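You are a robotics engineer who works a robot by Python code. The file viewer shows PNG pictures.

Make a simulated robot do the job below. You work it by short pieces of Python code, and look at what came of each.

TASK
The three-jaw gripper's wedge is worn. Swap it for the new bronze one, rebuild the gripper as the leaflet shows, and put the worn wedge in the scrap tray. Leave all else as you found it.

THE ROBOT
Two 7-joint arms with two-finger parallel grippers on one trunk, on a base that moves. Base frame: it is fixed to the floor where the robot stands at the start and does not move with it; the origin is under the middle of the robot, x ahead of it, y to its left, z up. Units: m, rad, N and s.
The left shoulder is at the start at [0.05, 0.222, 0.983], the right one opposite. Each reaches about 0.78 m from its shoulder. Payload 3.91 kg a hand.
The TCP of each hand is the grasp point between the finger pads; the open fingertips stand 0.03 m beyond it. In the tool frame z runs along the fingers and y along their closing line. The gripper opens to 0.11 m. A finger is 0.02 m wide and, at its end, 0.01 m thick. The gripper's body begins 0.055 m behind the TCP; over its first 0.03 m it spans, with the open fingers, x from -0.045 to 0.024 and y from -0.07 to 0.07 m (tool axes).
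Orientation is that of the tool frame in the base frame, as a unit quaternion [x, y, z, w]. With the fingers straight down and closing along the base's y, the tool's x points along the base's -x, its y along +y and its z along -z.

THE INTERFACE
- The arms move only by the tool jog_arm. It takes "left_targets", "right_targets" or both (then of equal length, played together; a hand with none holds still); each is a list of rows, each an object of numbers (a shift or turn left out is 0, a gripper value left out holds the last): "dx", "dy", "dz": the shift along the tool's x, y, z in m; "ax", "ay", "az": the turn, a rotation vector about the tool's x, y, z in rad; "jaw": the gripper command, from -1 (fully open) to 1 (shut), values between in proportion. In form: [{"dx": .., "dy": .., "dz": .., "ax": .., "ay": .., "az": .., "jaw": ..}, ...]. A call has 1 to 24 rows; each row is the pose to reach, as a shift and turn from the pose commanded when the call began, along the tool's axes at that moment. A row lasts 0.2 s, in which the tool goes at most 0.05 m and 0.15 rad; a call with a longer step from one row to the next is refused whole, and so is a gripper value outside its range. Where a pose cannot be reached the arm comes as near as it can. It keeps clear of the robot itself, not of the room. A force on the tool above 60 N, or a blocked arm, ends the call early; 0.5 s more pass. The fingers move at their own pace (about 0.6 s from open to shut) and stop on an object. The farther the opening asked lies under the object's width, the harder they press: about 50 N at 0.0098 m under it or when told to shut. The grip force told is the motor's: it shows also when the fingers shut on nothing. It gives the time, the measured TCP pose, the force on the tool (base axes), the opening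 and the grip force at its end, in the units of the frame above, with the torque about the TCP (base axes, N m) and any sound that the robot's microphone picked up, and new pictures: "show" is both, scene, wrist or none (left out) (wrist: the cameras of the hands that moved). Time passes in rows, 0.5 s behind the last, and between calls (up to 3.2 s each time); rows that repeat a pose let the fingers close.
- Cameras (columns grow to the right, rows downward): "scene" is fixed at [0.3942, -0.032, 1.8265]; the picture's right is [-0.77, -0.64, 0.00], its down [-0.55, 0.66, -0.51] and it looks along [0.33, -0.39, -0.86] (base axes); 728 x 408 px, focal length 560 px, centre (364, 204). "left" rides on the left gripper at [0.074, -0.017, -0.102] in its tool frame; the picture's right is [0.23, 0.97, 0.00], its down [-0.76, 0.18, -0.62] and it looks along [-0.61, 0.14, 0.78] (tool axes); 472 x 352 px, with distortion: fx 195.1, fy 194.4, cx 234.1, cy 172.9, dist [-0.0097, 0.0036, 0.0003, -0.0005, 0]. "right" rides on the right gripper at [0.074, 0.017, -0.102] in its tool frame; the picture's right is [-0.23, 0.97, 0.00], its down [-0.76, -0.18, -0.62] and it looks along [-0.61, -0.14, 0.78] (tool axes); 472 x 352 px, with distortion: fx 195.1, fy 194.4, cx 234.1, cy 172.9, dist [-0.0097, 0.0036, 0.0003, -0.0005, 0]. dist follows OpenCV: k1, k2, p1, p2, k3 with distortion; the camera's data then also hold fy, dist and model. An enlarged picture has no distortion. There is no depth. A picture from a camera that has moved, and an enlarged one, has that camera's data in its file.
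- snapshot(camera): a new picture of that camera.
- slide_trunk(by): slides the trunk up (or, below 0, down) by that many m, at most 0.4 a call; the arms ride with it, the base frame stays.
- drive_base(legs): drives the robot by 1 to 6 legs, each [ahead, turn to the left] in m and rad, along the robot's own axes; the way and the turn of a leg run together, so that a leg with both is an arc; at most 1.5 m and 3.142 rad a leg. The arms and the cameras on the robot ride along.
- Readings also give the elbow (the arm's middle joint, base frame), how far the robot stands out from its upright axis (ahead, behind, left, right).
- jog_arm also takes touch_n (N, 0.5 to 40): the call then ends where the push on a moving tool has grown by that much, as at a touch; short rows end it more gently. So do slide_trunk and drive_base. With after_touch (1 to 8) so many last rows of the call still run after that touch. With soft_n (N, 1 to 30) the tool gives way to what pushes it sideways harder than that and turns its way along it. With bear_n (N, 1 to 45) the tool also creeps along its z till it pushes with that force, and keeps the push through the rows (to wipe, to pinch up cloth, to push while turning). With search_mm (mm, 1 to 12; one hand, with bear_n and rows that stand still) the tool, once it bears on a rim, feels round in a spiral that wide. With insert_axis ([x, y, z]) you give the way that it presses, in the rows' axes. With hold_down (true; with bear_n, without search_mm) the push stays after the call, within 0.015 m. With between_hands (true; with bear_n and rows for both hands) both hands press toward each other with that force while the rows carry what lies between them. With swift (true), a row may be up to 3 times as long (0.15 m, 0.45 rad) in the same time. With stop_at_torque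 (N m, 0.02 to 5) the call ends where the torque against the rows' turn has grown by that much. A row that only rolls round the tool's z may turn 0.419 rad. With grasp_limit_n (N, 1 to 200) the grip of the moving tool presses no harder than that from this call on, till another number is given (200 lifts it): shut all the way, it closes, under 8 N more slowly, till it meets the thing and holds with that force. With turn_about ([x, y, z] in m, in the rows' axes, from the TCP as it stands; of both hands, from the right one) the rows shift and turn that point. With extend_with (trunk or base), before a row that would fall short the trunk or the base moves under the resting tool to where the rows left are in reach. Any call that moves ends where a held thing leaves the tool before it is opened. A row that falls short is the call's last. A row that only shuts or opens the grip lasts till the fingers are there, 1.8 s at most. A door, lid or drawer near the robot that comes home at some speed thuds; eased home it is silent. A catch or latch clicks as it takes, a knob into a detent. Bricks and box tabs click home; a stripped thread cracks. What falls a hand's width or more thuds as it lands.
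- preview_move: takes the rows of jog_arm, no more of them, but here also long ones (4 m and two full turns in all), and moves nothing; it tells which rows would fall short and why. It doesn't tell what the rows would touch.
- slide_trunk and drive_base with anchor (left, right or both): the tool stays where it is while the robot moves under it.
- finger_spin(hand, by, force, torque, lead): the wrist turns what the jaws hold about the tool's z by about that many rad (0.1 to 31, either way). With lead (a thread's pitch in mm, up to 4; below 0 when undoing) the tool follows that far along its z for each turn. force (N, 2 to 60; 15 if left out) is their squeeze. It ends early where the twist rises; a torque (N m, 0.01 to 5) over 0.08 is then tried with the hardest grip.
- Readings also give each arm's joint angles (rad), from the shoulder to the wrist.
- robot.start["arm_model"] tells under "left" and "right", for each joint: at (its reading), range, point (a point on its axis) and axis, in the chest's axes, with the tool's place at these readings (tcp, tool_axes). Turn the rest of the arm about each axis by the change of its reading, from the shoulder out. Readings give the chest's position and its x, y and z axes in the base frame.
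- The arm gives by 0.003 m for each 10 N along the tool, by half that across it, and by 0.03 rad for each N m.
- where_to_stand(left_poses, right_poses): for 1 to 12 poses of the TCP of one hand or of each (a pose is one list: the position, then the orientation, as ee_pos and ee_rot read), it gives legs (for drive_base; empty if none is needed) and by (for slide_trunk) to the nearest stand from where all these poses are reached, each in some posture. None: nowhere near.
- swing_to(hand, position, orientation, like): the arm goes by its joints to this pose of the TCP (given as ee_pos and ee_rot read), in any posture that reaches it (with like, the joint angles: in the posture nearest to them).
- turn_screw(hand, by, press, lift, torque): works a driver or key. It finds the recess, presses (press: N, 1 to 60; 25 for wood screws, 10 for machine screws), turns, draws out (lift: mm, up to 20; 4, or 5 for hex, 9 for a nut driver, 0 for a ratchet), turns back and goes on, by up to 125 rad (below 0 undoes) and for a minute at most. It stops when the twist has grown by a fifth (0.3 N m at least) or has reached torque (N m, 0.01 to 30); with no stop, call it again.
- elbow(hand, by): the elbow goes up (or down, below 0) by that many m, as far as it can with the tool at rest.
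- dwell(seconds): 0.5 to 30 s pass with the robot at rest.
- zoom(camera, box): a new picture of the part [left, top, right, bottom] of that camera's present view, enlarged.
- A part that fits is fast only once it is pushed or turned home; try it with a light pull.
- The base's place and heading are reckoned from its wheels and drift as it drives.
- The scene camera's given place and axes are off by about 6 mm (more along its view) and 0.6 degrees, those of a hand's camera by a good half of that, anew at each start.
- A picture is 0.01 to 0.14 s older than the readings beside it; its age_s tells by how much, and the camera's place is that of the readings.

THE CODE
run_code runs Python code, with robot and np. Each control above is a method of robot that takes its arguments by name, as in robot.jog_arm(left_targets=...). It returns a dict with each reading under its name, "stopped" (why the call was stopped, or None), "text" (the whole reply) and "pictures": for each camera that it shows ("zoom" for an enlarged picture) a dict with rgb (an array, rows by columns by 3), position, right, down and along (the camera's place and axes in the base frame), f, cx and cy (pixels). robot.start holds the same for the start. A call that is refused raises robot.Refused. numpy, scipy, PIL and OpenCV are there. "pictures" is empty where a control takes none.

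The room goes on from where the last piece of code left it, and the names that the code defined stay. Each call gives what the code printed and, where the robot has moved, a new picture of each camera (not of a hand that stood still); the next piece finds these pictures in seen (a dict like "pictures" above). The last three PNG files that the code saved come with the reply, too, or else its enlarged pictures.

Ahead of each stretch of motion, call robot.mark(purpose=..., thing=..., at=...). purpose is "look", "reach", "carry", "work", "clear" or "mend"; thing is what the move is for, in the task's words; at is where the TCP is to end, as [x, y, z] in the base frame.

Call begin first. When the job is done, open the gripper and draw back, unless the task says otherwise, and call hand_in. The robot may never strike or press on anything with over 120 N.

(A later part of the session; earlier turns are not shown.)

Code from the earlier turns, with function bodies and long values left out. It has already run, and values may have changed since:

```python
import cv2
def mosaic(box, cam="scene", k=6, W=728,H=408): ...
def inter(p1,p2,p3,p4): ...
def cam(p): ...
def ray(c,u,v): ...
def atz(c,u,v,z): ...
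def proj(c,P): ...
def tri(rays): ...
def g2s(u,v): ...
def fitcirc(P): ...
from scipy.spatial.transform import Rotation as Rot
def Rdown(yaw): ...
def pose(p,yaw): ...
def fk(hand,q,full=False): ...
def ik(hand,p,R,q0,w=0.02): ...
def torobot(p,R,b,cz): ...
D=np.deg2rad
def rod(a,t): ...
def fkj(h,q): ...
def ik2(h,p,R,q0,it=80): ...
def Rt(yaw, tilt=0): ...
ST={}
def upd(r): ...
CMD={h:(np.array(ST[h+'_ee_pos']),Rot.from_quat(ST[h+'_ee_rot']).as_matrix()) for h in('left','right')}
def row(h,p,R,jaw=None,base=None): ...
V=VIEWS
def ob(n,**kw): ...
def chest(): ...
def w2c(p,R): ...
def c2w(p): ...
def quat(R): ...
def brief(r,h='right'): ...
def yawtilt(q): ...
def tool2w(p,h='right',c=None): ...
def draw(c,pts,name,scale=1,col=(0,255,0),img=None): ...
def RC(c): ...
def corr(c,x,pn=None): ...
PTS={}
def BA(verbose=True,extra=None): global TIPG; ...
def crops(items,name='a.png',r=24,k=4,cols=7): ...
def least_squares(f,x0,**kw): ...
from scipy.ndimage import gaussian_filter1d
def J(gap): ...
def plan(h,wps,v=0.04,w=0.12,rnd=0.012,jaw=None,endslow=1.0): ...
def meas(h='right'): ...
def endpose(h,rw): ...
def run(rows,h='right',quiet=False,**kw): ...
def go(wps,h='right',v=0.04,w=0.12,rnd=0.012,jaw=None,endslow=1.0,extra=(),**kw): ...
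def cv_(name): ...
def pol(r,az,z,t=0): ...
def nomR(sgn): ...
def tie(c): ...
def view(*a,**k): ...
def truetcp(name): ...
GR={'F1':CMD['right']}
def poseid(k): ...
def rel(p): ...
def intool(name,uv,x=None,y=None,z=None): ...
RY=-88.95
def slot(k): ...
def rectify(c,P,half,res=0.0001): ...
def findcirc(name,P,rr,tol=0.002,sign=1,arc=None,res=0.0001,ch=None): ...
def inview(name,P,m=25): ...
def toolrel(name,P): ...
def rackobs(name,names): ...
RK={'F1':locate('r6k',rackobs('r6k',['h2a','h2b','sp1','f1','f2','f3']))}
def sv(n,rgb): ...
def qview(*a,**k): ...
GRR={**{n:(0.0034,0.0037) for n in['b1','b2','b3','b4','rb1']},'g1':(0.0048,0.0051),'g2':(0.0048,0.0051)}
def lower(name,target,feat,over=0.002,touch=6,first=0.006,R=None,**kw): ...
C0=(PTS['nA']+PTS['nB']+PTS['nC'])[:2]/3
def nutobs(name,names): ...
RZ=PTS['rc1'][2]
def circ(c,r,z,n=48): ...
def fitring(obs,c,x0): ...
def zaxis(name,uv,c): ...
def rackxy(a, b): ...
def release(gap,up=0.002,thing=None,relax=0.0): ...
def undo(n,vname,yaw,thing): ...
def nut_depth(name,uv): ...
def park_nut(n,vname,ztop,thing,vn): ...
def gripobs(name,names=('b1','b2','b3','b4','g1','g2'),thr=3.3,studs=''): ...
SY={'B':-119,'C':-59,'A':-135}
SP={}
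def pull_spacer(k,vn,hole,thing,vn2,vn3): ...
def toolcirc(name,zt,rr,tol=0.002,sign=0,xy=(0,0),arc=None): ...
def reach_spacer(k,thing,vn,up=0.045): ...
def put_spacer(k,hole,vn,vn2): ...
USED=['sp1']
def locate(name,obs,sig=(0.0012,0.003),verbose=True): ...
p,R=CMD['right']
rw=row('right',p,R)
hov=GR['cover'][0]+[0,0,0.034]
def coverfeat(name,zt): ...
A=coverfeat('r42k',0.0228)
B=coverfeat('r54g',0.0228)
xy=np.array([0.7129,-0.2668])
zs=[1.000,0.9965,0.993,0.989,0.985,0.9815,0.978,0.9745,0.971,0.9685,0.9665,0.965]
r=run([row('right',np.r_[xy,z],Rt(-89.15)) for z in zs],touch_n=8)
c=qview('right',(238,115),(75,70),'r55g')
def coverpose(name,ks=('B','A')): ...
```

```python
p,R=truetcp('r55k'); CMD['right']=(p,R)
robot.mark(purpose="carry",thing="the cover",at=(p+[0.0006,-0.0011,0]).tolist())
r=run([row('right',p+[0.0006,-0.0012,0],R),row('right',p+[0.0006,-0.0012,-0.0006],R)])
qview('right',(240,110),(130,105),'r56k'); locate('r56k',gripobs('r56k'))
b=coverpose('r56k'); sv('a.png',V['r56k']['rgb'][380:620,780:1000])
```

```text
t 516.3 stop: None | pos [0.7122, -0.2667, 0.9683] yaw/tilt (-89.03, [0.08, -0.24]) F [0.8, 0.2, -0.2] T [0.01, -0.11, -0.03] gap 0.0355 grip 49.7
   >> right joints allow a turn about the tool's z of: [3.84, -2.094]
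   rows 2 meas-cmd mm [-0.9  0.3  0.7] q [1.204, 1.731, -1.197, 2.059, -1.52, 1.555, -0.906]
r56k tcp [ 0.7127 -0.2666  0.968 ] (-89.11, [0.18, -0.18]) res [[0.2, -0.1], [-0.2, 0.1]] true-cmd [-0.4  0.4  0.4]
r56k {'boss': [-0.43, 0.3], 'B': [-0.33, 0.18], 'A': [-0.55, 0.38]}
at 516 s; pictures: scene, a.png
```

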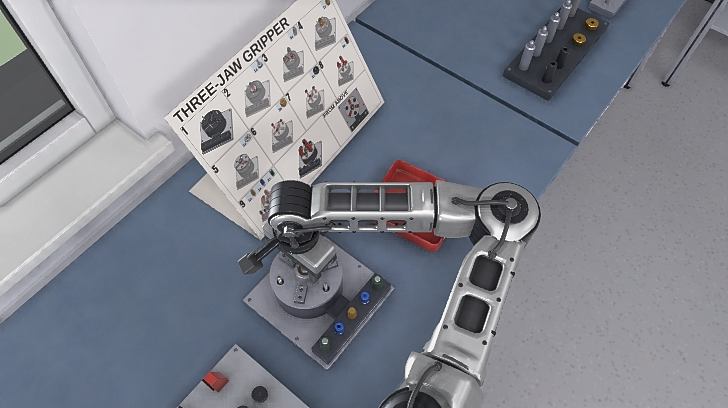

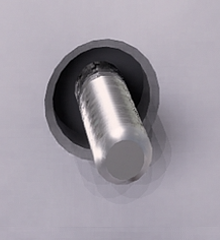

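```python
GRR['rb1']=(0.0034,0.0037)
def fetch_spacer(k,hole,thing,vn,vn2,vn3,up=0.03):
    pS=np.r_[PTS[hole][:2],RZ+0.0095+0.0265]
    robot.mark(purpose="reach",thing=thing,at=(pS-[0,0,0.002]).tolist())
    p,R=CMD['right']; y0=yawtilt(quat(R))[0]
    r=go([(p+[0,0,up],R),(np.array([0.65,-0.09,0.995]),Rt((y0+2*RY)/3)),(pS+[0,-0.004,0.04],Rt(RY)),(pS,Rt(RY))],v=0.038,w=0.135,rnd=0.008,endslow=0.55,jaw=(J(0.028),0.25))
    qview('right',(210,100),(170,98),vn); locate(vn,rackobs(vn,[n for n in ['sp1','sp2','sp3','f2','f3','f4','f5'] if n not in USED]))
    p,R=truetcp(vn); CMD['right']=(p,R); zt=p[2]-RZ-0.0095
    e=toolrel(vn,np.r_[PTS[hole][:2],RZ+0.0095])/1e3
    t,rad,sc=toolcirc(vn,zt,(0.0039,0.0042),tol=0.0012,xy=e[:2]); print('expected',e,'seen',t,rad,sc); assert np.linalg.norm(e[:2])<0.004
    rw=row('right',p+R@np.array([t[0],t[1],zt-0.024]),Rt(RY))
    r=run([dict(rw,jaw=J(0.026)),rw,dict(rw,jaw=1.0),dict(rw,jaw=1.0)]); assert 0.015<r['right_finger_gap']<0.02
    qview('right',(210,100),(170,98),vn2); p,R=locate(vn2,rackobs(vn2,[n for n in ['sp1','sp2','sp3','f2','f3','f4','f5'] if n not in USED]))
    zt=p[2]-RZ-0.0098; USED.remove(hole)
    hov=np.r_[PTS['s'+k][:2],0.9485+0.008+0.0155+zt]
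    robot.mark(purpose="carry",thing=thing,at=np.r_[hov[:2],0.9375+zt].tolist())
    p,R=CMD['right']
    r=go([(p+[0,0,0.035],R),(np.array([0.655,-0.11,1.008]),Rt((RY+SY[k])/2)),(hov+[0,0,0.016],Rt(SY[k])),(hov,Rt(SY[k]))],v=0.038,w=0.135,rnd=0.007,endslow=0.5)
    qview('right',(240,110),(130,105),vn3); locate(vn3,gripobs(vn3))
    t,rad,sc=toolcirc(vn3,zt,(0.0039,0.0042),tol=0.0015); print('in hand',t,rad,sc,'stud in tool',toolrel(vn3,PTS['s'+k]))
    SP[k]=t
CMD['right']=truetcp('r56k')
release(0.045,thing="the cover",relax=-0.0003)
fetch_spacer('B','sp1',"the left spacer",'r57k','r58k','r59k')
c=view('right',(238,125),(40,45),'r59g'); view('scene',PTS['sB'],(22,20),'s59')
```

```text
t 520.5 stop: None | pos [0.6394, 0.0559, 0.9102] yaw/tilt (-88.54, [-0.08, -0.08]) F [-0.4, -0.4, -0.8] T [-0.02, -0.02, 0.01] gap 0.0284 grip 0.0
   >> right joints allow a turn about the tool's z of: [2.793, -3.142]
   rows 13 meas-cmd mm [-2.4 -1.2 -1.5] q [1.253, 0.686, -1.395, 2.142, -1.791, 1.679, 0.168]
r57k tcp [0.6398 0.056  0.9105] (-88.56, [-0.08, -0.08]) res [[0.0, -0.1], [0.1, 0.3], [-0.1, -0.2]] true-cmd [-2.1 -1.2 -1.2]
expected [0.00116 0.00215 0.02528] seen [0.00047 0.00178 0.02529] 4.1 2.44
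t 521.8 stop: None | pos [0.6412, 0.0568, 0.9105] yaw/tilt (-89.19, [-0.24, -0.08]) F [0.4, 0.5, -0.1] T [0.02, 0.0, 0.02] gap 0.0164 grip 50.5
   >> right joints allow a turn about the tool's z of: [2.793, -3.142]
   rows 4 meas-cmd mm [-0.3  0.3  1.3] q [1.251, 0.682, -1.396, 2.133, -1.794, 1.677, 0.171]
r58k tcp [0.6414 0.0569 0.9089] (-89.09, [-0.1, -0.03]) res [[0.1, -0.4], [0.1, 0.1], [-0.1, 0.1]] true-cmd [-0.1  0.4 -0.3]
t 524.6 stop: None | pos [0.735, -0.2266, 0.9976] yaw/tilt (-119.07, [0.04, 0.16]) F [0.2, -1.0, -0.2] T [0.02, 0.02, 0.0] gap 0.0164 grip 49.8
   >> right joints allow a turn about the tool's z of: [3.142, -2.618]
   rows 12 meas-cmd mm [-0.4 -0.4  2.2] q [1.257, 1.562, -1.114, 2.007, -1.51, 1.698, -0.274]
r59k tcp [ 0.7349 -0.2268  0.997 ] (-118.99, [0.02, 0.29]) res [[0.4, -0.1], [0.0, -0.1], [-0.3, -0.1], [-0.2, 0.3]] true-cmd [-0.6 -0.6  1.6]
in hand [-0.00043 -0.00022  0.02343] 4.02 2.57 stud in tool [ 0.6   0.28 48.55]
at 525 s; pictures: scene, right, r59g.png, s59.png
```

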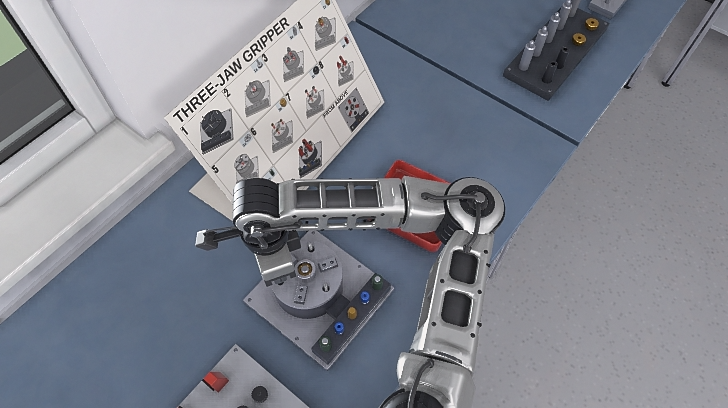

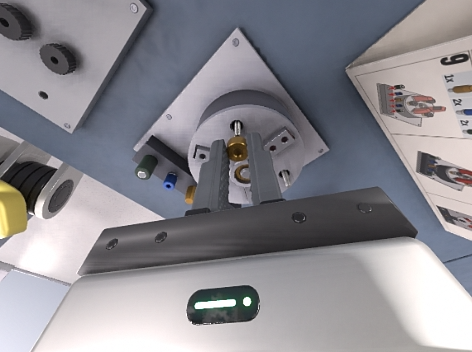

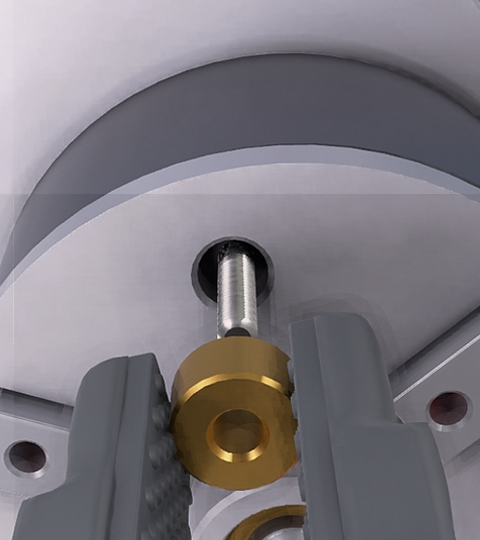

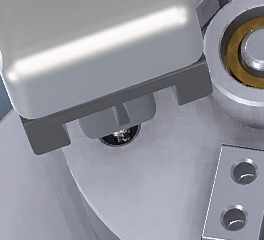

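```python
def seat_spacer(k,vn,vn2):
    f=SP[k]*[1,0.6,1]
    r,pe=lower(vn,np.r_[PTS['s'+k][:2],0.9375],f,first=0.004,touch=7,over=0.003)
    qview('right',(240,110),(130,105),vn2); p,R=locate(vn2,gripobs(vn2))
    t,rad,sc=toolcirc(vn2,SP[k][2],(0.0084,0.009),tol=0.0015); print('in hand',t,rad,sc,'above seat',round((p[2]-pe[2])*1e3,1))
    if r['stopped']: CMD['right']=(p,R)
    else: CMD['right']=(p-[0,0,0.0015],R)
    return p[2]-pe[2]
dz=seat_spacer('B','r59k','r60k')
c=view('right',(238,135),(40,40),'r60g')
```

```text
shift mm [  0.9   0.8 -36.1]
t 527.2 stop: stopped in row 10 (right hand): the force on the tool changed by as much as was asked; the commanded pose now lies on the row's line, as far along as the tool got | pos [0.735, -0.226, 0.9607] yaw/tilt (-118.92, [0.04, 0.16]) F [0.0, 0.6, 0.8] T [-0.01, 0.0, 0.02] gap 0.0164 grip 49.7
   >> right joints allow a turn about the tool's z of: [3.142, -2.618]
   >> stopped in row 10 (right hand): the force on the tool changed by as much as was asked; the commanded pose now lies on the row's line, as far along as the tool got
   rows 10 meas-cmd mm [-0.7  0.   2.8] q [1.182, 1.569, -1.166, 2.016, -1.56, 1.583, -0.276]
   above seat mm -0.2
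r60k tcp [ 0.7353 -0.2259  0.9608] (-118.95, [0.03, 0.28]) res [[0.6, -0.3], [0.0, -0.2], [-0.4, 0.1], [-0.2, 0.4]] true-cmd [0.3 0.1 0.1]
in hand [-0.00052 -0.00011  0.02343] 8.55 2.63 above seat -0.1
at 527 s; pictures: scene, right, r60g.png
```

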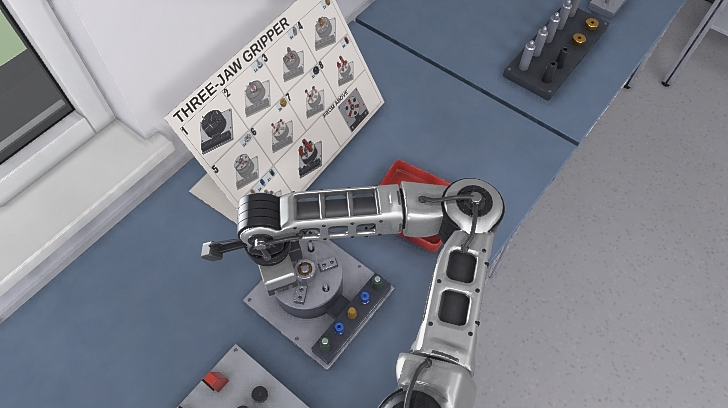

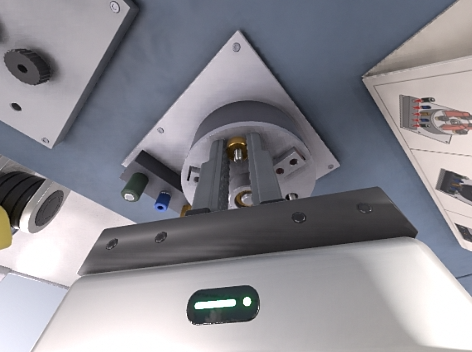

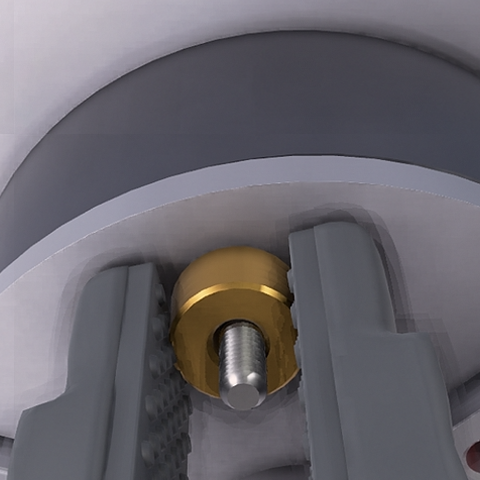

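```python
release(0.027,thing="the left spacer")
fetch_spacer('C','sp2',"the right spacer",'r61k','r62k','r63k',up=0.034)
assert np.linalg.norm(toolrel('r63k',PTS['sC'])[:2])<3.5
dz=seat_spacer('C','r63k','r64k')
c=view('right',(238,110),(60,60),'r64g')
```

```text
t 531.3 stop: None | pos [0.6429, 0.0979, 0.911] yaw/tilt (-89.51, [-0.16, -0.16]) F [0.1, -0.1, -0.1] T [0.02, 0.0, 0.01] gap 0.0274 grip 0.0
   >> right joints allow a turn about the tool's z of: [2.793, -3.142]
   rows 14 meas-cmd mm [ 1.8  0.8 -0.7] q [1.262, 0.536, -1.4, 2.014, -1.805, 1.695, 0.202]
r61k tcp [0.6426 0.0981 0.9106] (-89.42, [-0.13, -0.17]) res [[-0.1, 0.2], [0.5, 0.0], [-0.3, -0.2]] true-cmd [ 1.5  0.9 -1.1]
expected [-0.00083 -0.00147  0.02541] seen [-0.00185 -0.00151  0.0254 ] 4.07 2.11
t 532.5 stop: None | pos [0.6411, 0.097, 0.9097] yaw/tilt (-88.87, [-0.16, -0.16]) F [0.1, 1.0, -0.2] T [0.0, 0.0, 0.01] gap 0.0163 grip 49.8
   >> right joints allow a turn about the tool's z of: [2.793, -3.142]
   rows 4 meas-cmd mm [0.  0.8 0.5] q [1.26, 0.539, -1.401, 2.023, -1.808, 1.693, 0.197]
r62k tcp [0.6409 0.097  0.9097] (-88.82, [-0.04, -0.11]) res [[0.0, -0.1], [-0.1, 0.0]] true-cmd [-0.1  0.8  0.5]
t 535.9 stop: None | pos [0.7387, -0.3061, 0.9968] yaw/tilt (-58.82, [0.0, 0.0]) F [-0.3, 0.0, -0.5] T [-0.05, 0.01, 0.01] gap 0.0163 grip 50.3
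   >> right joints allow a turn about the tool's z of: [4.538, -1.396]
   rows 15 meas-cmd mm [ 1.8 -0.1  0.6] q [1.215, 1.716, -1.114, 1.874, -1.489, 1.655, -1.6]
r63k tcp [ 0.7389 -0.3059  0.9966] (-58.79, [0.03, 0.11]) res [[0.1, -0.1]] true-cmd [2.1 0.1 0.4]
in hand [-0.00041 -0.00019  0.02424] 4.05 2.97 stud in tool [ 0.94 -1.9  48.13]
shift mm [ -2.2   0.3 -34.9]
t 538.3 stop: None | pos [0.736, -0.3055, 0.9612] yaw/tilt (-58.92, [0.16, 0.04]) F [-0.3, 0.0, 5.0] T [-0.07, 0.04, -0.04] gap 0.0163 grip 49.9
   >> right joints allow a turn about the tool's z of: [4.538, -1.396]
   rows 11 meas-cmd mm [-0.7  0.1  2.5] q [1.155, 1.731, -1.183, 1.895, -1.517, 1.525, -1.599]
   above seat mm -0.5
Traceback (most recent call last):
  File "code60", line 6, in locate
    _locate(name,obs,sig,False)
    ~~~~~~~^^^^^^^^^^^^^^^^^^^^
  File "code35", line 6, in locate
    s=_ls(f,np.zeros(6),x_scale=1e-3); PN[poseid(name)]=s.x
  File "code35", line 5, in f
    def f(x): return np.r_[(np.atleast_2d(proj(corr(c,CAL[c['camera']],x),Pw))-uv).ravel()/1.2,x[:3]/sig[0],x[3:]/sig[1]]
                                          ~~~~^^^^^^^^^^^^^^^^^^^^^^^^^^^^^^^
  File "code5", line 13, in proj
    P=np.atleast_2d(P)-np.array(c['position'])
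      ~~~~~~~~~~~~~~~~^~~~~~~~~~~~~~~~~~~~~~~~
ValueError: operands could not be broadcast together with shapes (1,0) (3,)
at 538 s; pictures: scene, right, 1564_zoom.png, 1565_zoom.png, 1566_zoom.png
```

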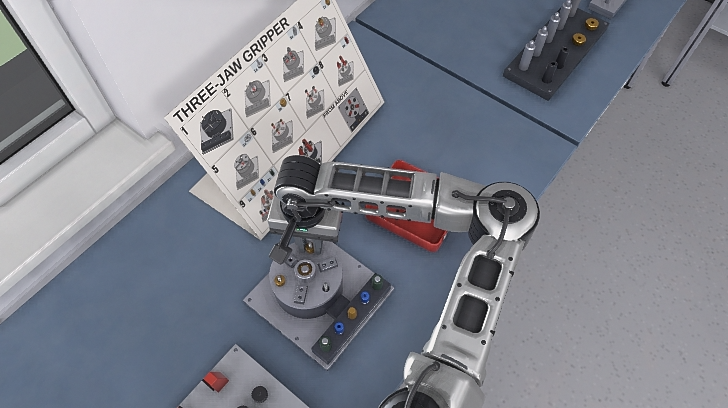

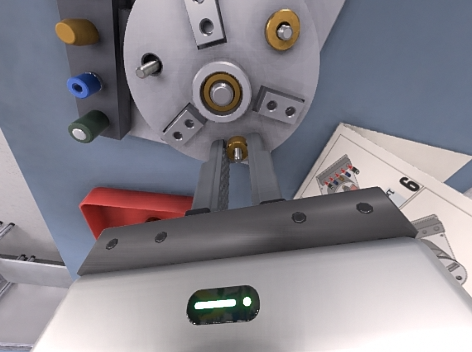

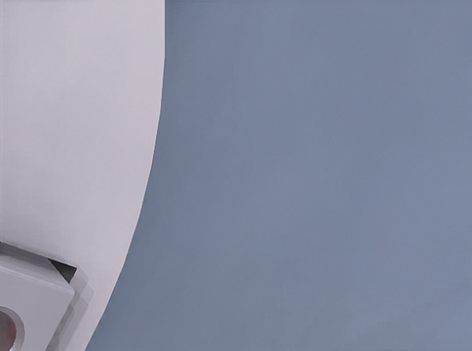

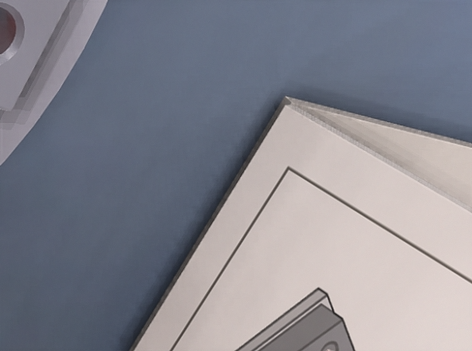

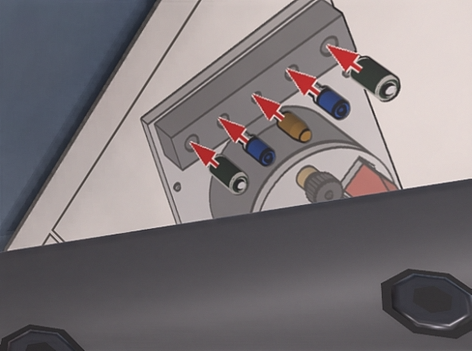

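```python
_loc2=locate
def locate(name,obs,**k):
    if len(obs)==0: print(name,'no landmarks'); return truetcp(name)
    return _loc2(name,obs,**k)
qview('right',(210,110),(160,105),'r64k'); p,R=locate('r64k',gripobs('r64k',studs='B'))
print(toolcirc('r64k',SP['C'][2],(0.0084,0.009),tol=0.0015),p[2]-SP['C'][2]-0.9375)
assert p[2]-SP['C'][2]-0.9375<0.0012
CMD['right']=(p-[0,0,0.0015],R)
release(0.027,thing="the right spacer",relax=0.001)
fetch_spacer('A','sp3',"the near spacer",'r65k','r66k','r67k',up=0.038)
assert np.linalg.norm(toolrel('r67k',PTS['sA'])[:2])<3.5
dz=seat_spacer('A','r67k','r68k')
c=qview('right',(238,90),(90,85),'r68g'); sv('a.png',cv2.resize(c['rgb'],None,fx=.7,fy=.7,interpolation=cv2.INTER_AREA))
```

```text
r64k tcp [ 0.7365 -0.3056  0.9615] (-58.77, [0.08, 0.12]) res [[0.0, 0.1], [0.0, -0.1]] true-cmd [-0.2  0.   2.7]
(array([-0.00039, -0.00018,  0.02424]), np.float64(8.37), np.float64(2.31)) -0.0002541118714666224
t 543.1 stop: None | pos [0.6386, 0.1369, 0.9087] yaw/tilt (-88.7, [0.09, -0.4]) F [0.2, -0.2, 0.2] T [-0.04, -0.01, -0.01] gap 0.0274 grip 0.0
   >> right joints allow a turn about the tool's z of: [2.793, -3.142]
   rows 17 meas-cmd mm [-1.7 -0.2 -3. ] q [1.295, 0.403, -1.433, 1.901, -1.803, 1.682, 0.216]
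r65k tcp [0.6394 0.1372 0.9089] (-88.69, [0.1, -0.32]) res [[0.2, 0.2], [-0.1, -0.1]] true-cmd [-0.8  0.1 -2.7]
expected [6.000e-05 8.000e-04 2.376e-02] seen [5.000e-05 2.000e-04 2.376e-02] 4.1 2.2
t 544.3 stop: None | pos [0.6391, 0.1364, 0.9091] yaw/tilt (-89.03, [-0.33, 0.16]) F [0.5, 0.1, -0.5] T [-0.01, 0.0, 0.01] gap 0.0165 grip 49.8
   >> right joints allow a turn about the tool's z of: [2.793, -3.142]
   rows 4 meas-cmd mm [-0.5 -0.8 -0.1] q [1.293, 0.408, -1.428, 1.902, -1.799, 1.677, 0.218]
r66k tcp [0.6397 0.1365 0.909 ] (-89.01, [-0.28, 0.19]) res [[0.0, 0.0]] true-cmd [ 0.1 -0.7 -0.1]
t 547.7 stop: None | pos [0.6655, -0.2687, 0.9942] yaw/tilt (-135.23, [-0.32, -0.13]) F [-0.1, 0.6, -0.7] T [0.02, 0.0, 0.02] gap 0.0165 grip 49.8
   >> right joints allow a turn about the tool's z of: [2.967, -2.793]
   rows 15 meas-cmd mm [-1.5 -1.3 -1.4] q [1.339, 1.868, -1.248, 2.217, -1.454, 1.616, -0.079]
r67k tcp [ 0.6656 -0.2686  0.9946] (-135.19, [-0.29, -0.15]) res [[0.4, -0.1], [-0.4, 0.1]] true-cmd [-1.4 -1.2 -1. ]
in hand [ 0.0006  -0.00014  0.02355] 3.97 2.36 stud in tool [ 2.12  0.23 46.09]
shift mm [  1.2   0.8 -33.6]
t 550.6 stop: stopped in row 10 (right hand): the force on the tool changed by as much as was asked; the commanded pose now lies on the row's line, as far along as the tool got | pos [0.6668, -0.2683, 0.9611] yaw/tilt (-135.08, [-0.32, -0.13]) F [-0.2, -0.5, 1.0] T [0.04, -0.02, 0.01] gap 0.0165 grip 49.6
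   >> right joints allow a turn about the tool's z of: [2.967, -2.793]
   >> stopped in row 10 (right hand): the force on the tool changed by as much as was asked; the commanded pose now lies on the row's line, as far along as the tool got
   rows 10 meas-cmd mm [ 0.  -0.5  3. ] q [1.279, 1.866, -1.325, 2.222, -1.524, 1.497, -0.075]
   above seat mm 0.0
r68k tcp [ 0.6672 -0.2675  0.9615] (-135.16, [-0.24, -0.15]) res [[0.4, 0.0], [-0.4, -0.0]] true-cmd [0.4 0.8 0.4]
in hand [ 0.00067 -0.00011  0.02355] 8.37 2.74 above seat 0.5
at 551 s; pictures: scene, right, a.png
```

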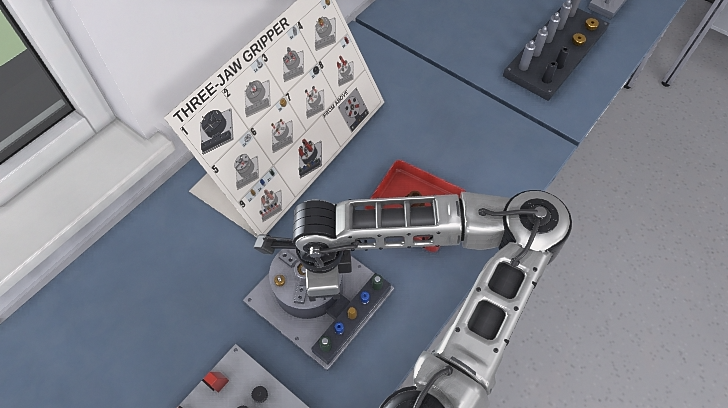

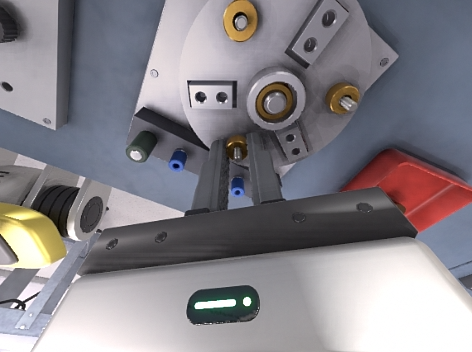

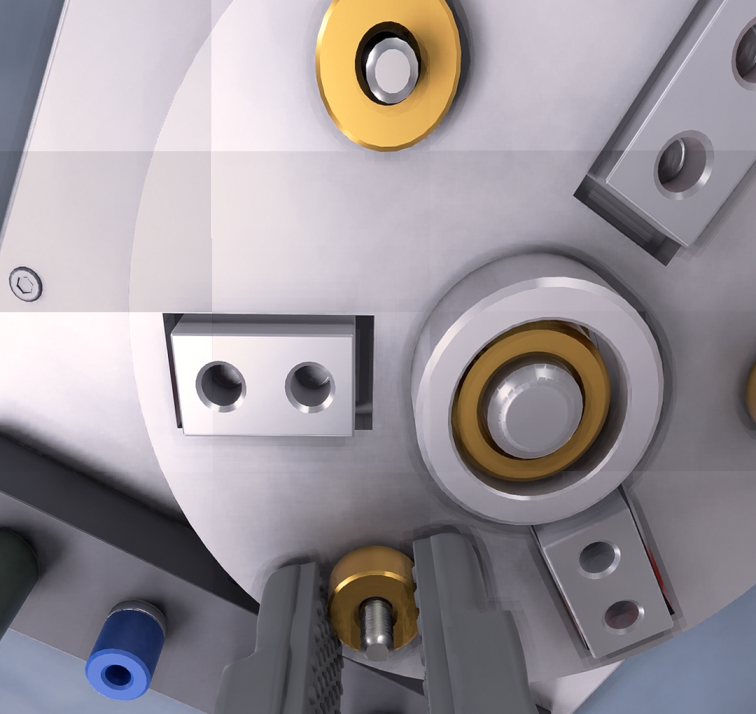

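```python
NUT={}
def fetch_nut(n,thing,vn,vn2,vn3,up=0.036,yaw=0,holes=('sp1','sp2','sp3','f1','f2','f3','f4')):
    k=n[1]; pS=np.r_[RK[n][0][:2],RZ+0.016+0.0255]
    robot.mark(purpose="reach",thing=thing,at=(pS-[0,0,0.0015]).tolist())
    p,R=CMD['right']; y0=yawtilt(quat(R))[0]
    r=go([(p+[0,0,up],R),(np.array([0.65,pS[1]-0.06,1.0]),Rt((y0+2*RY)/3)),(pS+[0,-0.002,0.04],Rt(RY)),(pS,Rt(RY))],v=0.036,w=0.135,rnd=0.008,endslow=0.55,jaw=(J(0.036),0.25))
    qview('right',(210,100),(170,98),vn); locate(vn,rackobs(vn,holes))
    p,R=truetcp(vn); CMD['right']=(p,R); zt=p[2]-RZ-0.016
    e=toolrel(vn,np.r_[pS[:2],RZ+0.016])/1e3
    t,rad,sc=toolcirc(vn,zt,(0.0032,0.0034),tol=0.002,xy=e[:2],sign=0); t2,rad2,sc2=toolcirc(vn,zt,(0.0121,0.0127),tol=0.002,xy=e[:2],sign=1)
    print('expected',e,'seen',t,rad,sc,t2,rad2,sc2); assert np.linalg.norm(e[:2])<0.004
    tt=t if np.linalg.norm(t-t2)<0.0008 else e
    rw=row('right',p+R@np.array([tt[0],tt[1],zt-0.024]),Rt(RY))
    r=run([dict(rw,jaw=J(0.034)),rw,dict(rw,jaw=1.0),dict(rw,jaw=1.0)]); assert 0.023<r['right_finger_gap']<0.027
    qview('right',(210,100),(170,98),vn2); p,R=locate(vn2,rackobs(vn2,holes))
    zt=p[2]-RZ-0.016
    hov=np.r_[PTS['s'+k][:2],0.9485+0.008+0.016+zt]
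    robot.mark(purpose="carry",thing=thing,at=np.r_[hov[:2],0.958+zt].tolist())
    p,R=CMD['right']
    r=go([(p+[0,0,0.04],R),(np.array([0.655,-0.13,1.012]),Rt((RY+yaw)/2)),(hov+[0,0,0.018],Rt(yaw)),(hov,Rt(yaw))],v=0.038,w=0.135,rnd=0.007,endslow=0.5)
    qview('right',(220,110),(160,105),vn3); locate(vn3,gripobs(vn3))
    t,rad,sc=toolcirc(vn3,zt,(0.0032,0.0034),tol=0.0015); print('in hand',t,rad,sc,'stud in tool',toolrel(vn3,PTS['s'+k]))
    NUT[n]=t
release(0.027,thing="the near spacer")
fetch_nut('nA',"the near thumb nut",'r69k','r70k','r71k')
c=view('right',(238,130),(40,45),'r71g')
```

```text
t 554.3 stop: None | pos [0.6402, -0.0718, 0.9178] yaw/tilt (-89.03, [0.24, 0.25]) F [-0.4, 0.1, 0.2] T [0.02, 0.0, 0.0] gap 0.0356 grip 0.1
   >> right joints allow a turn about the tool's z of: [2.967, -2.793]
   rows 11 meas-cmd mm [-0.3  1.1  0.6] q [1.143, 1.199, -1.29, 2.381, -1.765, 1.593, -0.086]
r69k tcp [ 0.6406 -0.0722  0.9178] (-89.08, [0.16, 0.31]) res [[-0.1, 0.2], [0.1, -0.1]] true-cmd [0.1 0.7 0.6]
expected [-0.00081 -0.0002   0.02611] seen [-1.900e-04 -1.000e-05  2.612e-02] 3.32 2.05 [3.100e-04 4.000e-05 2.612e-02] 12.48 1.87
t 555.6 stop: None | pos [0.6412, -0.073, 0.9149] yaw/tilt (-89.03, [-0.24, -0.08]) F [-1.1, 0.2, -0.5] T [0.03, 0.01, 0.01] gap 0.0241 grip 50.0
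   >> right joints allow a turn about the tool's z of: [3.142, -2.793]
   rows 4 meas-cmd mm [ 0.6 -0.6 -0.8] q [1.138, 1.196, -1.293, 2.37, -1.766, 1.593, -0.093]
r70k tcp [ 0.6417 -0.0729  0.9151] (-89.05, [-0.22, -0.03]) res [[-0.0, 0.2], [0.0, -0.2]] true-cmd [ 1.  -0.5 -0.6]
t 559.0 stop: None | pos [0.6682, -0.2694, 0.9959] yaw/tilt (-0.11, [0.11, -0.11]) F [-0.5, -0.1, -0.5] T [0.0, 0.03, -0.02] gap 0.0241 grip 50.1
   >> right joints allow a turn about the tool's z of: [5.411, -0.524]
   rows 15 meas-cmd mm [ 1.2 -2.   0. ] q [1.278, 1.871, -1.18, 2.213, -1.438, 1.607, -2.436]
r71k tcp [ 0.668  -0.2679  0.9967] (-0.23, [0.01, -0.1]) res [[-0.1, -0.1], [-0.5, -0.5], [-0.0, 0.0], [-0.1, 0.0], [0.7, 0.4]] true-cmd [ 0.9 -0.5  0.8]
in hand [ 0.00057 -0.00018  0.02339] 3.3 2.81 stud in tool [ 0.92  0.6  48.22]
at 559 s; pictures: scene, right, r71g.png
```

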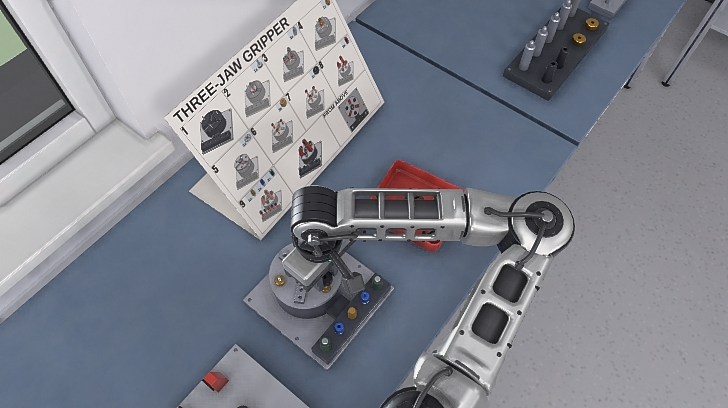

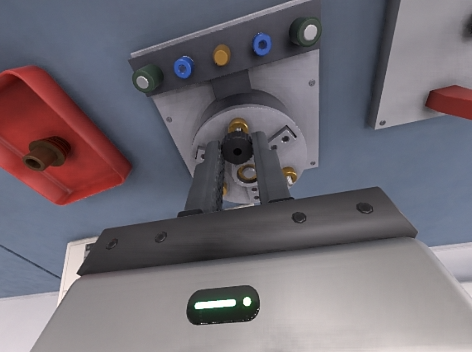

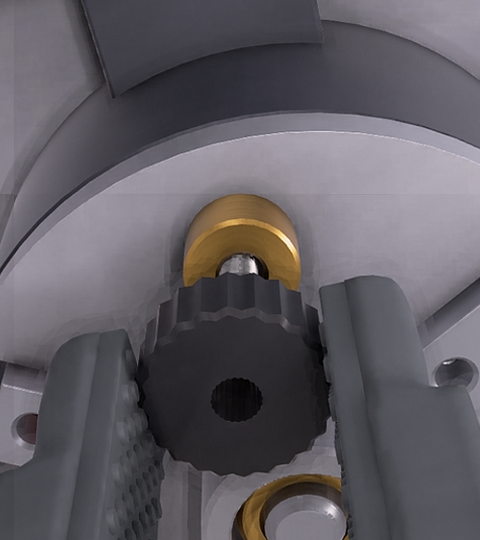

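```python
def set_nut(n,vn,vn2):
    k=n[1]; f=NUT[n]*[1,0.6,1]
    r,pe=lower(vn,np.r_[PTS['s'+k][:2],0.9578],f,first=0.003,touch=4,over=0.004)
    qview('right',(220,110),(160,105),vn2); p,R=locate(vn2,gripobs(vn2))
    t,rad,sc=toolcirc(vn2,NUT[n][2],(0.0032,0.0034),tol=0.0015); print('in hand',t,rad,sc,'nut top',round(p[2]-NUT[n][2],4),'stud in tool',toolrel(vn2,PTS['s'+k]))
    return p[2]-NUT[n][2]
z=set_nut('nA','r71k','r72k')
c=view('right',(238,135),(35,35),'r72g')
```

```text
shift mm [ -0.3   0.7 -15.5]
t 560.4 stop: stopped in row 4 (right hand): the force on the tool changed by as much as was asked; the commanded pose now lies on the row's line, as far along as the tool got | pos [0.6673, -0.267, 0.9876] yaw/tilt (-0.23, [0.11, -0.11]) F [-0.2, 0.1, 0.6] T [-0.02, -0.04, 0.02] gap 0.0241 grip 49.6
   >> right joints allow a turn about the tool's z of: [5.411, -0.524]
   >> stopped in row 4 (right hand): the force on the tool changed by as much as was asked; the commanded pose now lies on the row's line, as far along as the tool got
   rows 7 meas-cmd mm [-0.3  0.2 10.4] q [1.262, 1.871, -1.201, 2.222, -1.457, 1.574, -2.428]
   above seat mm 6.4
r72k tcp [ 0.6677 -0.266   0.9874] (-0.29, [0.04, -0.11]) res [[0.1, -0.1], [-0.5, -0.5], [0.1, 0.1], [-0.0, -0.0], [0.4, 0.3]] true-cmd [ 0.4  1.  -0.2]
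in hand [ 0.00057 -0.00018  0.02339] 3.3 3.0 nut top 0.964 stud in tool [ 0.71 -1.32 38.91]
at 560 s; pictures: scene, right, r72g.png
```

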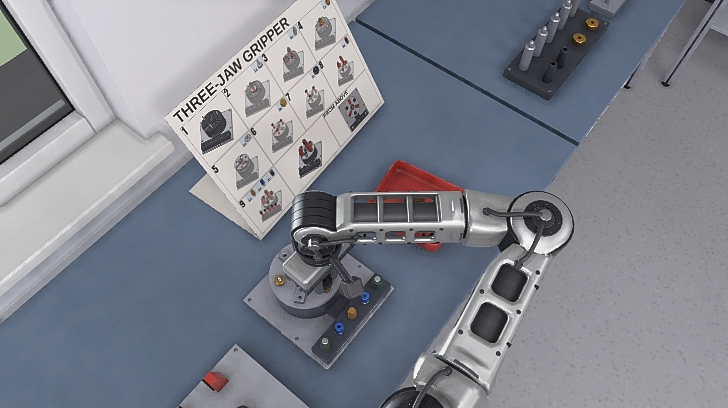

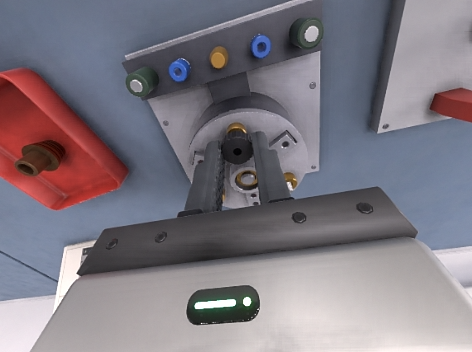

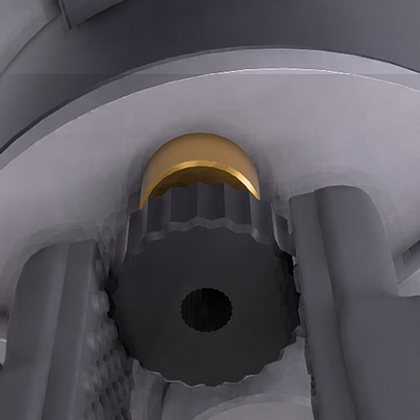

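```python
p,R=truetcp('r72k'); CMD['right']=(p,R)
d=(toolrel('r72k',PTS['sA'])/1e3-NUT['nA']*[1,0.6,1]); d[2]=0; q=p+R@d; print(d)
robot.mark(purpose="mend",thing="the near thumb nut",at=(q-[0,0,0.0063]).tolist())
r=run([row('right',q-[0,0,dz],R) for dz in (0.0,0.0015,0.0035,0.0055,0.007,0.0085,0.010)],touch_n=5)
qview('right',(220,110),(160,105),'r73k'); p,R=locate('r73k',gripobs('r73k'))
print('nut top',round(p[2]-NUT['nA'][2],4),'stud in tool',toolrel('r73k',PTS['sA']))
c=view('right',(238,135),(35,35),'r73g')
```

```text
[ 0.00014  -0.001212  0.      ]
t 562.4 stop: stopped in row 7 (right hand): the force on the tool changed by as much as was asked; the commanded pose now lies on the row's line, as far along as the tool got | pos [0.6682, -0.2676, 0.9816] yaw/tilt (0.23, [0.0, -0.11]) F [0.4, -0.2, 0.3] T [-0.03, 0.05, 0.0] gap 0.0241 grip 50.6
   >> right joints allow a turn about the tool's z of: [5.411, -0.524]
   >> stopped in row 7 (right hand): the force on the tool changed by as much as was asked; the commanded pose now lies on the row's line, as far along as the tool got
   rows 7 meas-cmd mm [ 0.6 -0.4  4.2] q [1.248, 1.873, -1.215, 2.218, -1.47, 1.552, -2.44]
r73k tcp [ 0.668  -0.2672  0.981 ] (0.16, [-0.1, -0.17]) res [[0.1, -0.0], [-0.5, -0.4], [0.0, 0.2], [0.0, -0.0], [0.3, 0.2]] true-cmd [-0.2  0.4 -0.6]
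nut top 0.9576 stud in tool [ 0.94 -0.12 32.54]
at 562 s; pictures: scene, right, r73g.png
```

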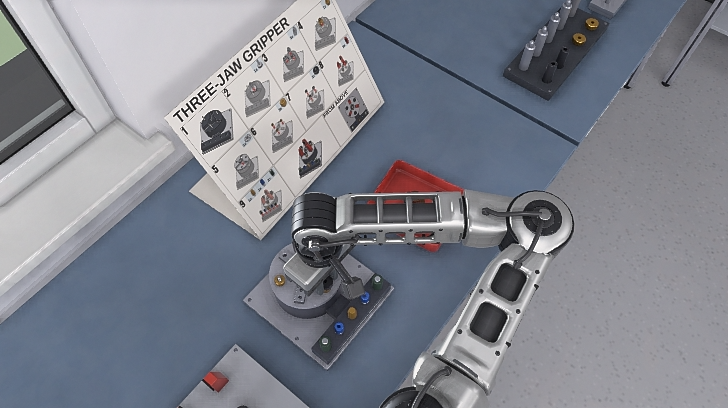

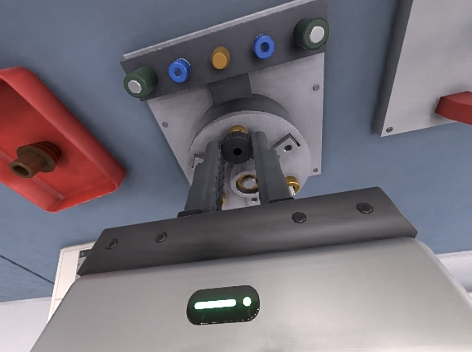

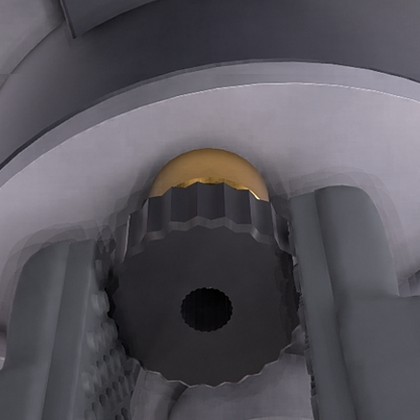

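```python
robot.mark(purpose="work",thing="the near thumb nut",at=np.r_[PTS['sA'][:2],0.977].tolist())
r=upd(robot.finger_spin(hand='right',by=31,force=15,lead=1.0,torque=0.5)); brief(r); print(r['right_joint angles'])
CMD['right']=meas()
qview('right',(220,110),(160,105),'r74k'); p,R=locate('r74k',gripobs('r74k'))
def nutz(name,k,zs=np.arange(0.952,0.9601,0.001)):
    best=None
    for z in zs:
        uv,Q,rad,sc=findcirc(name,np.r_[PTS['s'+k][:2],z],(0.0032,0.0034),tol=0.0004,sign=0)
        if best is None or sc>best[0]: best=(sc,uv)
    return zaxis(name,best[1],PTS['s'+k]),round(best[0],2)
print(nutz('r74k','A'))
c=view('right',(238,135),(35,35),'r74g')
```

```text
t 621.1 stop: None | pos [0.6667, -0.267, 0.9775] yaw/tilt (69.64, [0.56, 0.39]) F [0.8, 0.2, -0.3] T [0.01, 0.01, 0.0] gap 0.0388 grip 0.0
   >> fingers rolled: 20.769
   >> strokes: 7
[0.215, 2.311, -0.644, 2.229, -1.098, 0.901, 2.435]
r74k tcp [ 0.6669 -0.2676  0.9785] (69.55, [0.53, 0.3]) res [[-0.3, -0.0], [0.2, -0.2], [0.1, 0.3]] true-cmd [ 0.2 -0.6  1. ]
((np.float64(0.9546436184452103), np.float64(0.00029291376239380825)), np.float64(2.47))
at 621 s; pictures: scene, right, r74g.png
```

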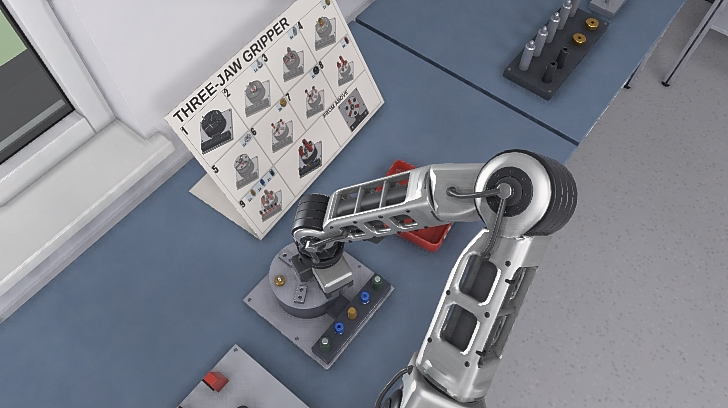

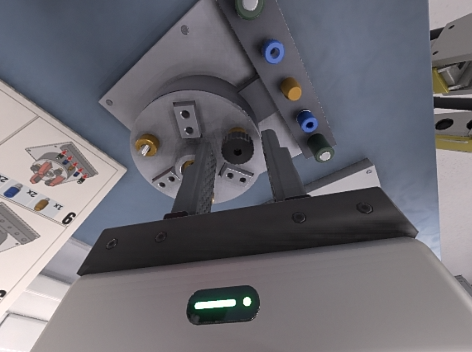

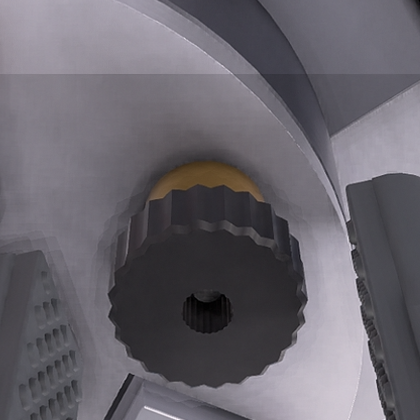

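```python
r=upd(robot.finger_spin(hand='right',by=16,force=15,lead=1.0,torque=0.5)); brief(r); print(r['right_joint angles'])
CMD['right']=meas()
qview('right',(220,110),(160,105),'r75k'); p,R=locate('r75k',gripobs('r75k'))
print(nutz('r75k','A'))
c=view('right',(238,135),(35,35),'r75g')
```

```text
t 665.6 stop: it turns too hard, or the strokes slip, at about 0.40 N m | pos [0.6668, -0.267, 0.9772] yaw/tilt (83.68, [0.55, -0.27]) F [0.4, -0.4, 0.5] T [0.0, -0.01, 0.01] gap 0.0388 grip 0.1
   >> fingers rolled: 5.341
   >> strokes: 5
   >> stopped: it turns too hard, or the strokes slip, at about 0.40 N m
[0.202, 2.313, -0.634, 2.229, -1.105, 0.904, 2.201]
r75k tcp [ 0.667  -0.2673  0.9781] (83.54, [0.35, -0.33]) res [[-0.7, -0.6], [0.7, -0.1], [0.2, -0.7], [-0.2, 0.7], [0.3, 0.5]] true-cmd [ 0.2 -0.3  0.9]
((np.float64(0.9540131391678774), np.float64(0.00018181852743984664)), np.float64(2.93))
at 666 s; pictures: scene, right, r75g.png
```

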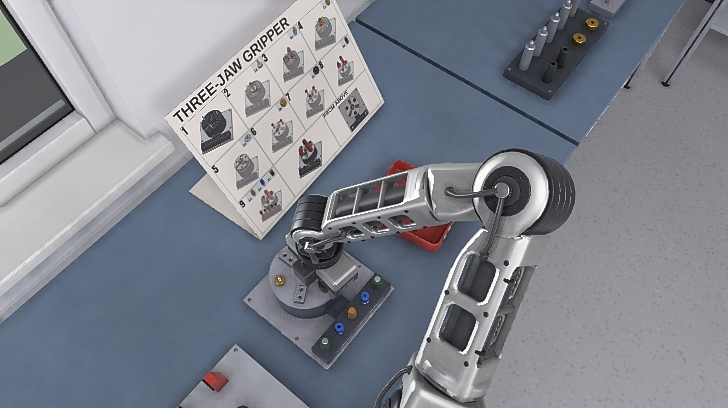

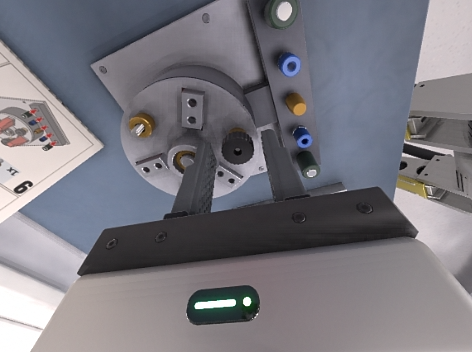

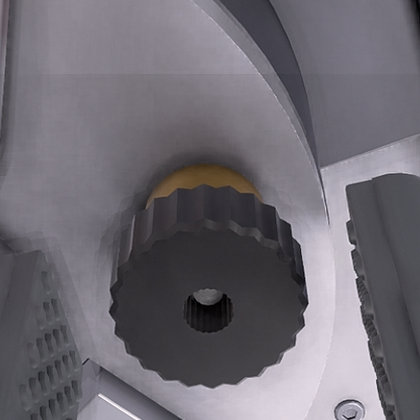

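```python
print('original',nutz('r26k','A'))
def simpath(p_goal,R_goal,qlike,lift=0.04):
    qa=np.array(ST['right_joint angles']); p,R=meas()
    qa,e,er,_=ik2('right',*w2c(p+[0,0,lift],R),qa,it=14)
    qg,e,er,ps=ik2('right',*w2c(p_goal,R_goal),qlike); print(qa.round(2),qg.round(2),e)
    for s in np.linspace(0,1,9):
        pp,RR,_,ps=fkj('right',qa+(qg-qa)*s); print(round(s,2),c2w(pp).round(3),(chest()[1]@RR)[:,2].round(2),c2w(ps[3]).round(3))
    return qg
pS=np.r_[RK['nC'][0][:2],RZ+0.016+0.0255]
qg=simpath(pS+[0,0,0.085],Rt(RY),[1.2,1.05,-1.25,2.3,-1.65,1.7,0.0])
```

```text
original ((np.float64(0.9536161900856422), np.float64(1.4700236643618772e-06)), np.float64(2.28))
[ 0.29  2.37 -0.6   2.21 -1.    1.01  2.13] [ 1.62  1.04 -1.44  2.33 -1.43  1.68  0.05] 1.8410966031475738e-16
0.0 [ 0.667 -0.267  1.017] [ 0.01 -0.   -1.  ] [ 0.431 -0.36   1.349]
0.12 [ 0.655 -0.252  0.997] [-0.03  0.12 -0.99] [ 0.427 -0.396  1.302]
0.25 [ 0.648 -0.225  0.98 ] [-0.08  0.22 -0.97] [ 0.435 -0.419  1.253]
0.38 [ 0.644 -0.191  0.968] [-0.13  0.28 -0.95] [ 0.456 -0.43   1.207]
0.5 [ 0.642 -0.153  0.964] [-0.18  0.3  -0.94] [ 0.487 -0.427  1.169]
0.62 [ 0.64  -0.116  0.966] [-0.2   0.27 -0.94] [ 0.526 -0.413  1.143]
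0.75 [ 0.639 -0.083  0.974] [-0.19  0.21 -0.96] [ 0.568 -0.389  1.132]
0.88 [ 0.639 -0.055  0.986] [-0.12  0.11 -0.99] [ 0.608 -0.357  1.137]
1.0 [ 0.64  -0.033  1.002] [ 0. -0. -1.] [ 0.641 -0.32   1.158]
at 666 s; pictures: none, as the robot has not moved
```

```python
def plan2(wps,y0,y1,n=24,tail=2,jaw=None,rnd=0.008):
    """position through wps with eased speed, yaw from y0 to y1 (unwrapped degrees) spread over the rows"""
    p0,R0=CMD['right']; Ps=np.array([p0]+list(wps)); s=np.r_[0,np.cumsum(np.linalg.norm(np.diff(Ps,axis=0),axis=1))]; Lt=s[-1]; ss=np.linspace(0,Lt,400)
    Pd=np.stack([np.interp(ss,s,Ps[:,i]) for i in range(3)],1); pad=np.vstack([2*Pd[0]-Pd[:0:-1],Pd,2*Pd[-1]-Pd[-2::-1]]); Pd=gaussian_filter1d(pad,rnd/Lt*400,axis=0)[399:799]
    sp=np.ones(n); sp[:2]=[.5,.85]; sp[-3:]=[.8,.55,.3]; si=np.cumsum(sp)/sp.sum()*Lt
    m=n-tail; wv=np.r_[np.ones(m),np.zeros(tail)]; wv[m-1]=0.7; fy=np.cumsum(wv)/wv.sum()
    E=Rt(y0).T@R0; ev=Rot.from_matrix(E).as_rotvec(); rows=[]
    for i in range(n):
        p=np.array([np.interp(si[i],ss,Pd[:,k]) for k in range(3)]); R=Rt(y0+(y1-y0)*fy[i])@Rot.from_rotvec(ev*(1-fy[i])).as_matrix()
        rows.append(row('right',p,R,jaw[0] if jaw and si[i]/Lt>=jaw[1] else None))
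    return rows
CMD['right']=truetcp('r75k'); p,R=CMD['right']; y0=yawtilt(quat(R))[0]-360
rows=plan2([p+[0,0,0.035],np.array([0.65,pS[1]-0.07,1.005]),pS+[0,-0.002,0.045],pS],y0,-105,n=24,tail=2,jaw=(J(0.036),0.3))
print(D(-105-y0)/21.7); print(robot.preview_move(right_targets=rows)['text'])
print(robot.preview_move(right_targets=[rows[3],rows[12],rows[-5],row('right',[0.704,0.108,1.0],Rt(-105)),row('right',[0.704,0.108,0.93],Rt(-99))])['text'])
```

```text
0.13790513988338604
every row is in reach
every row is in reach
at 666 s; pictures: scene
```

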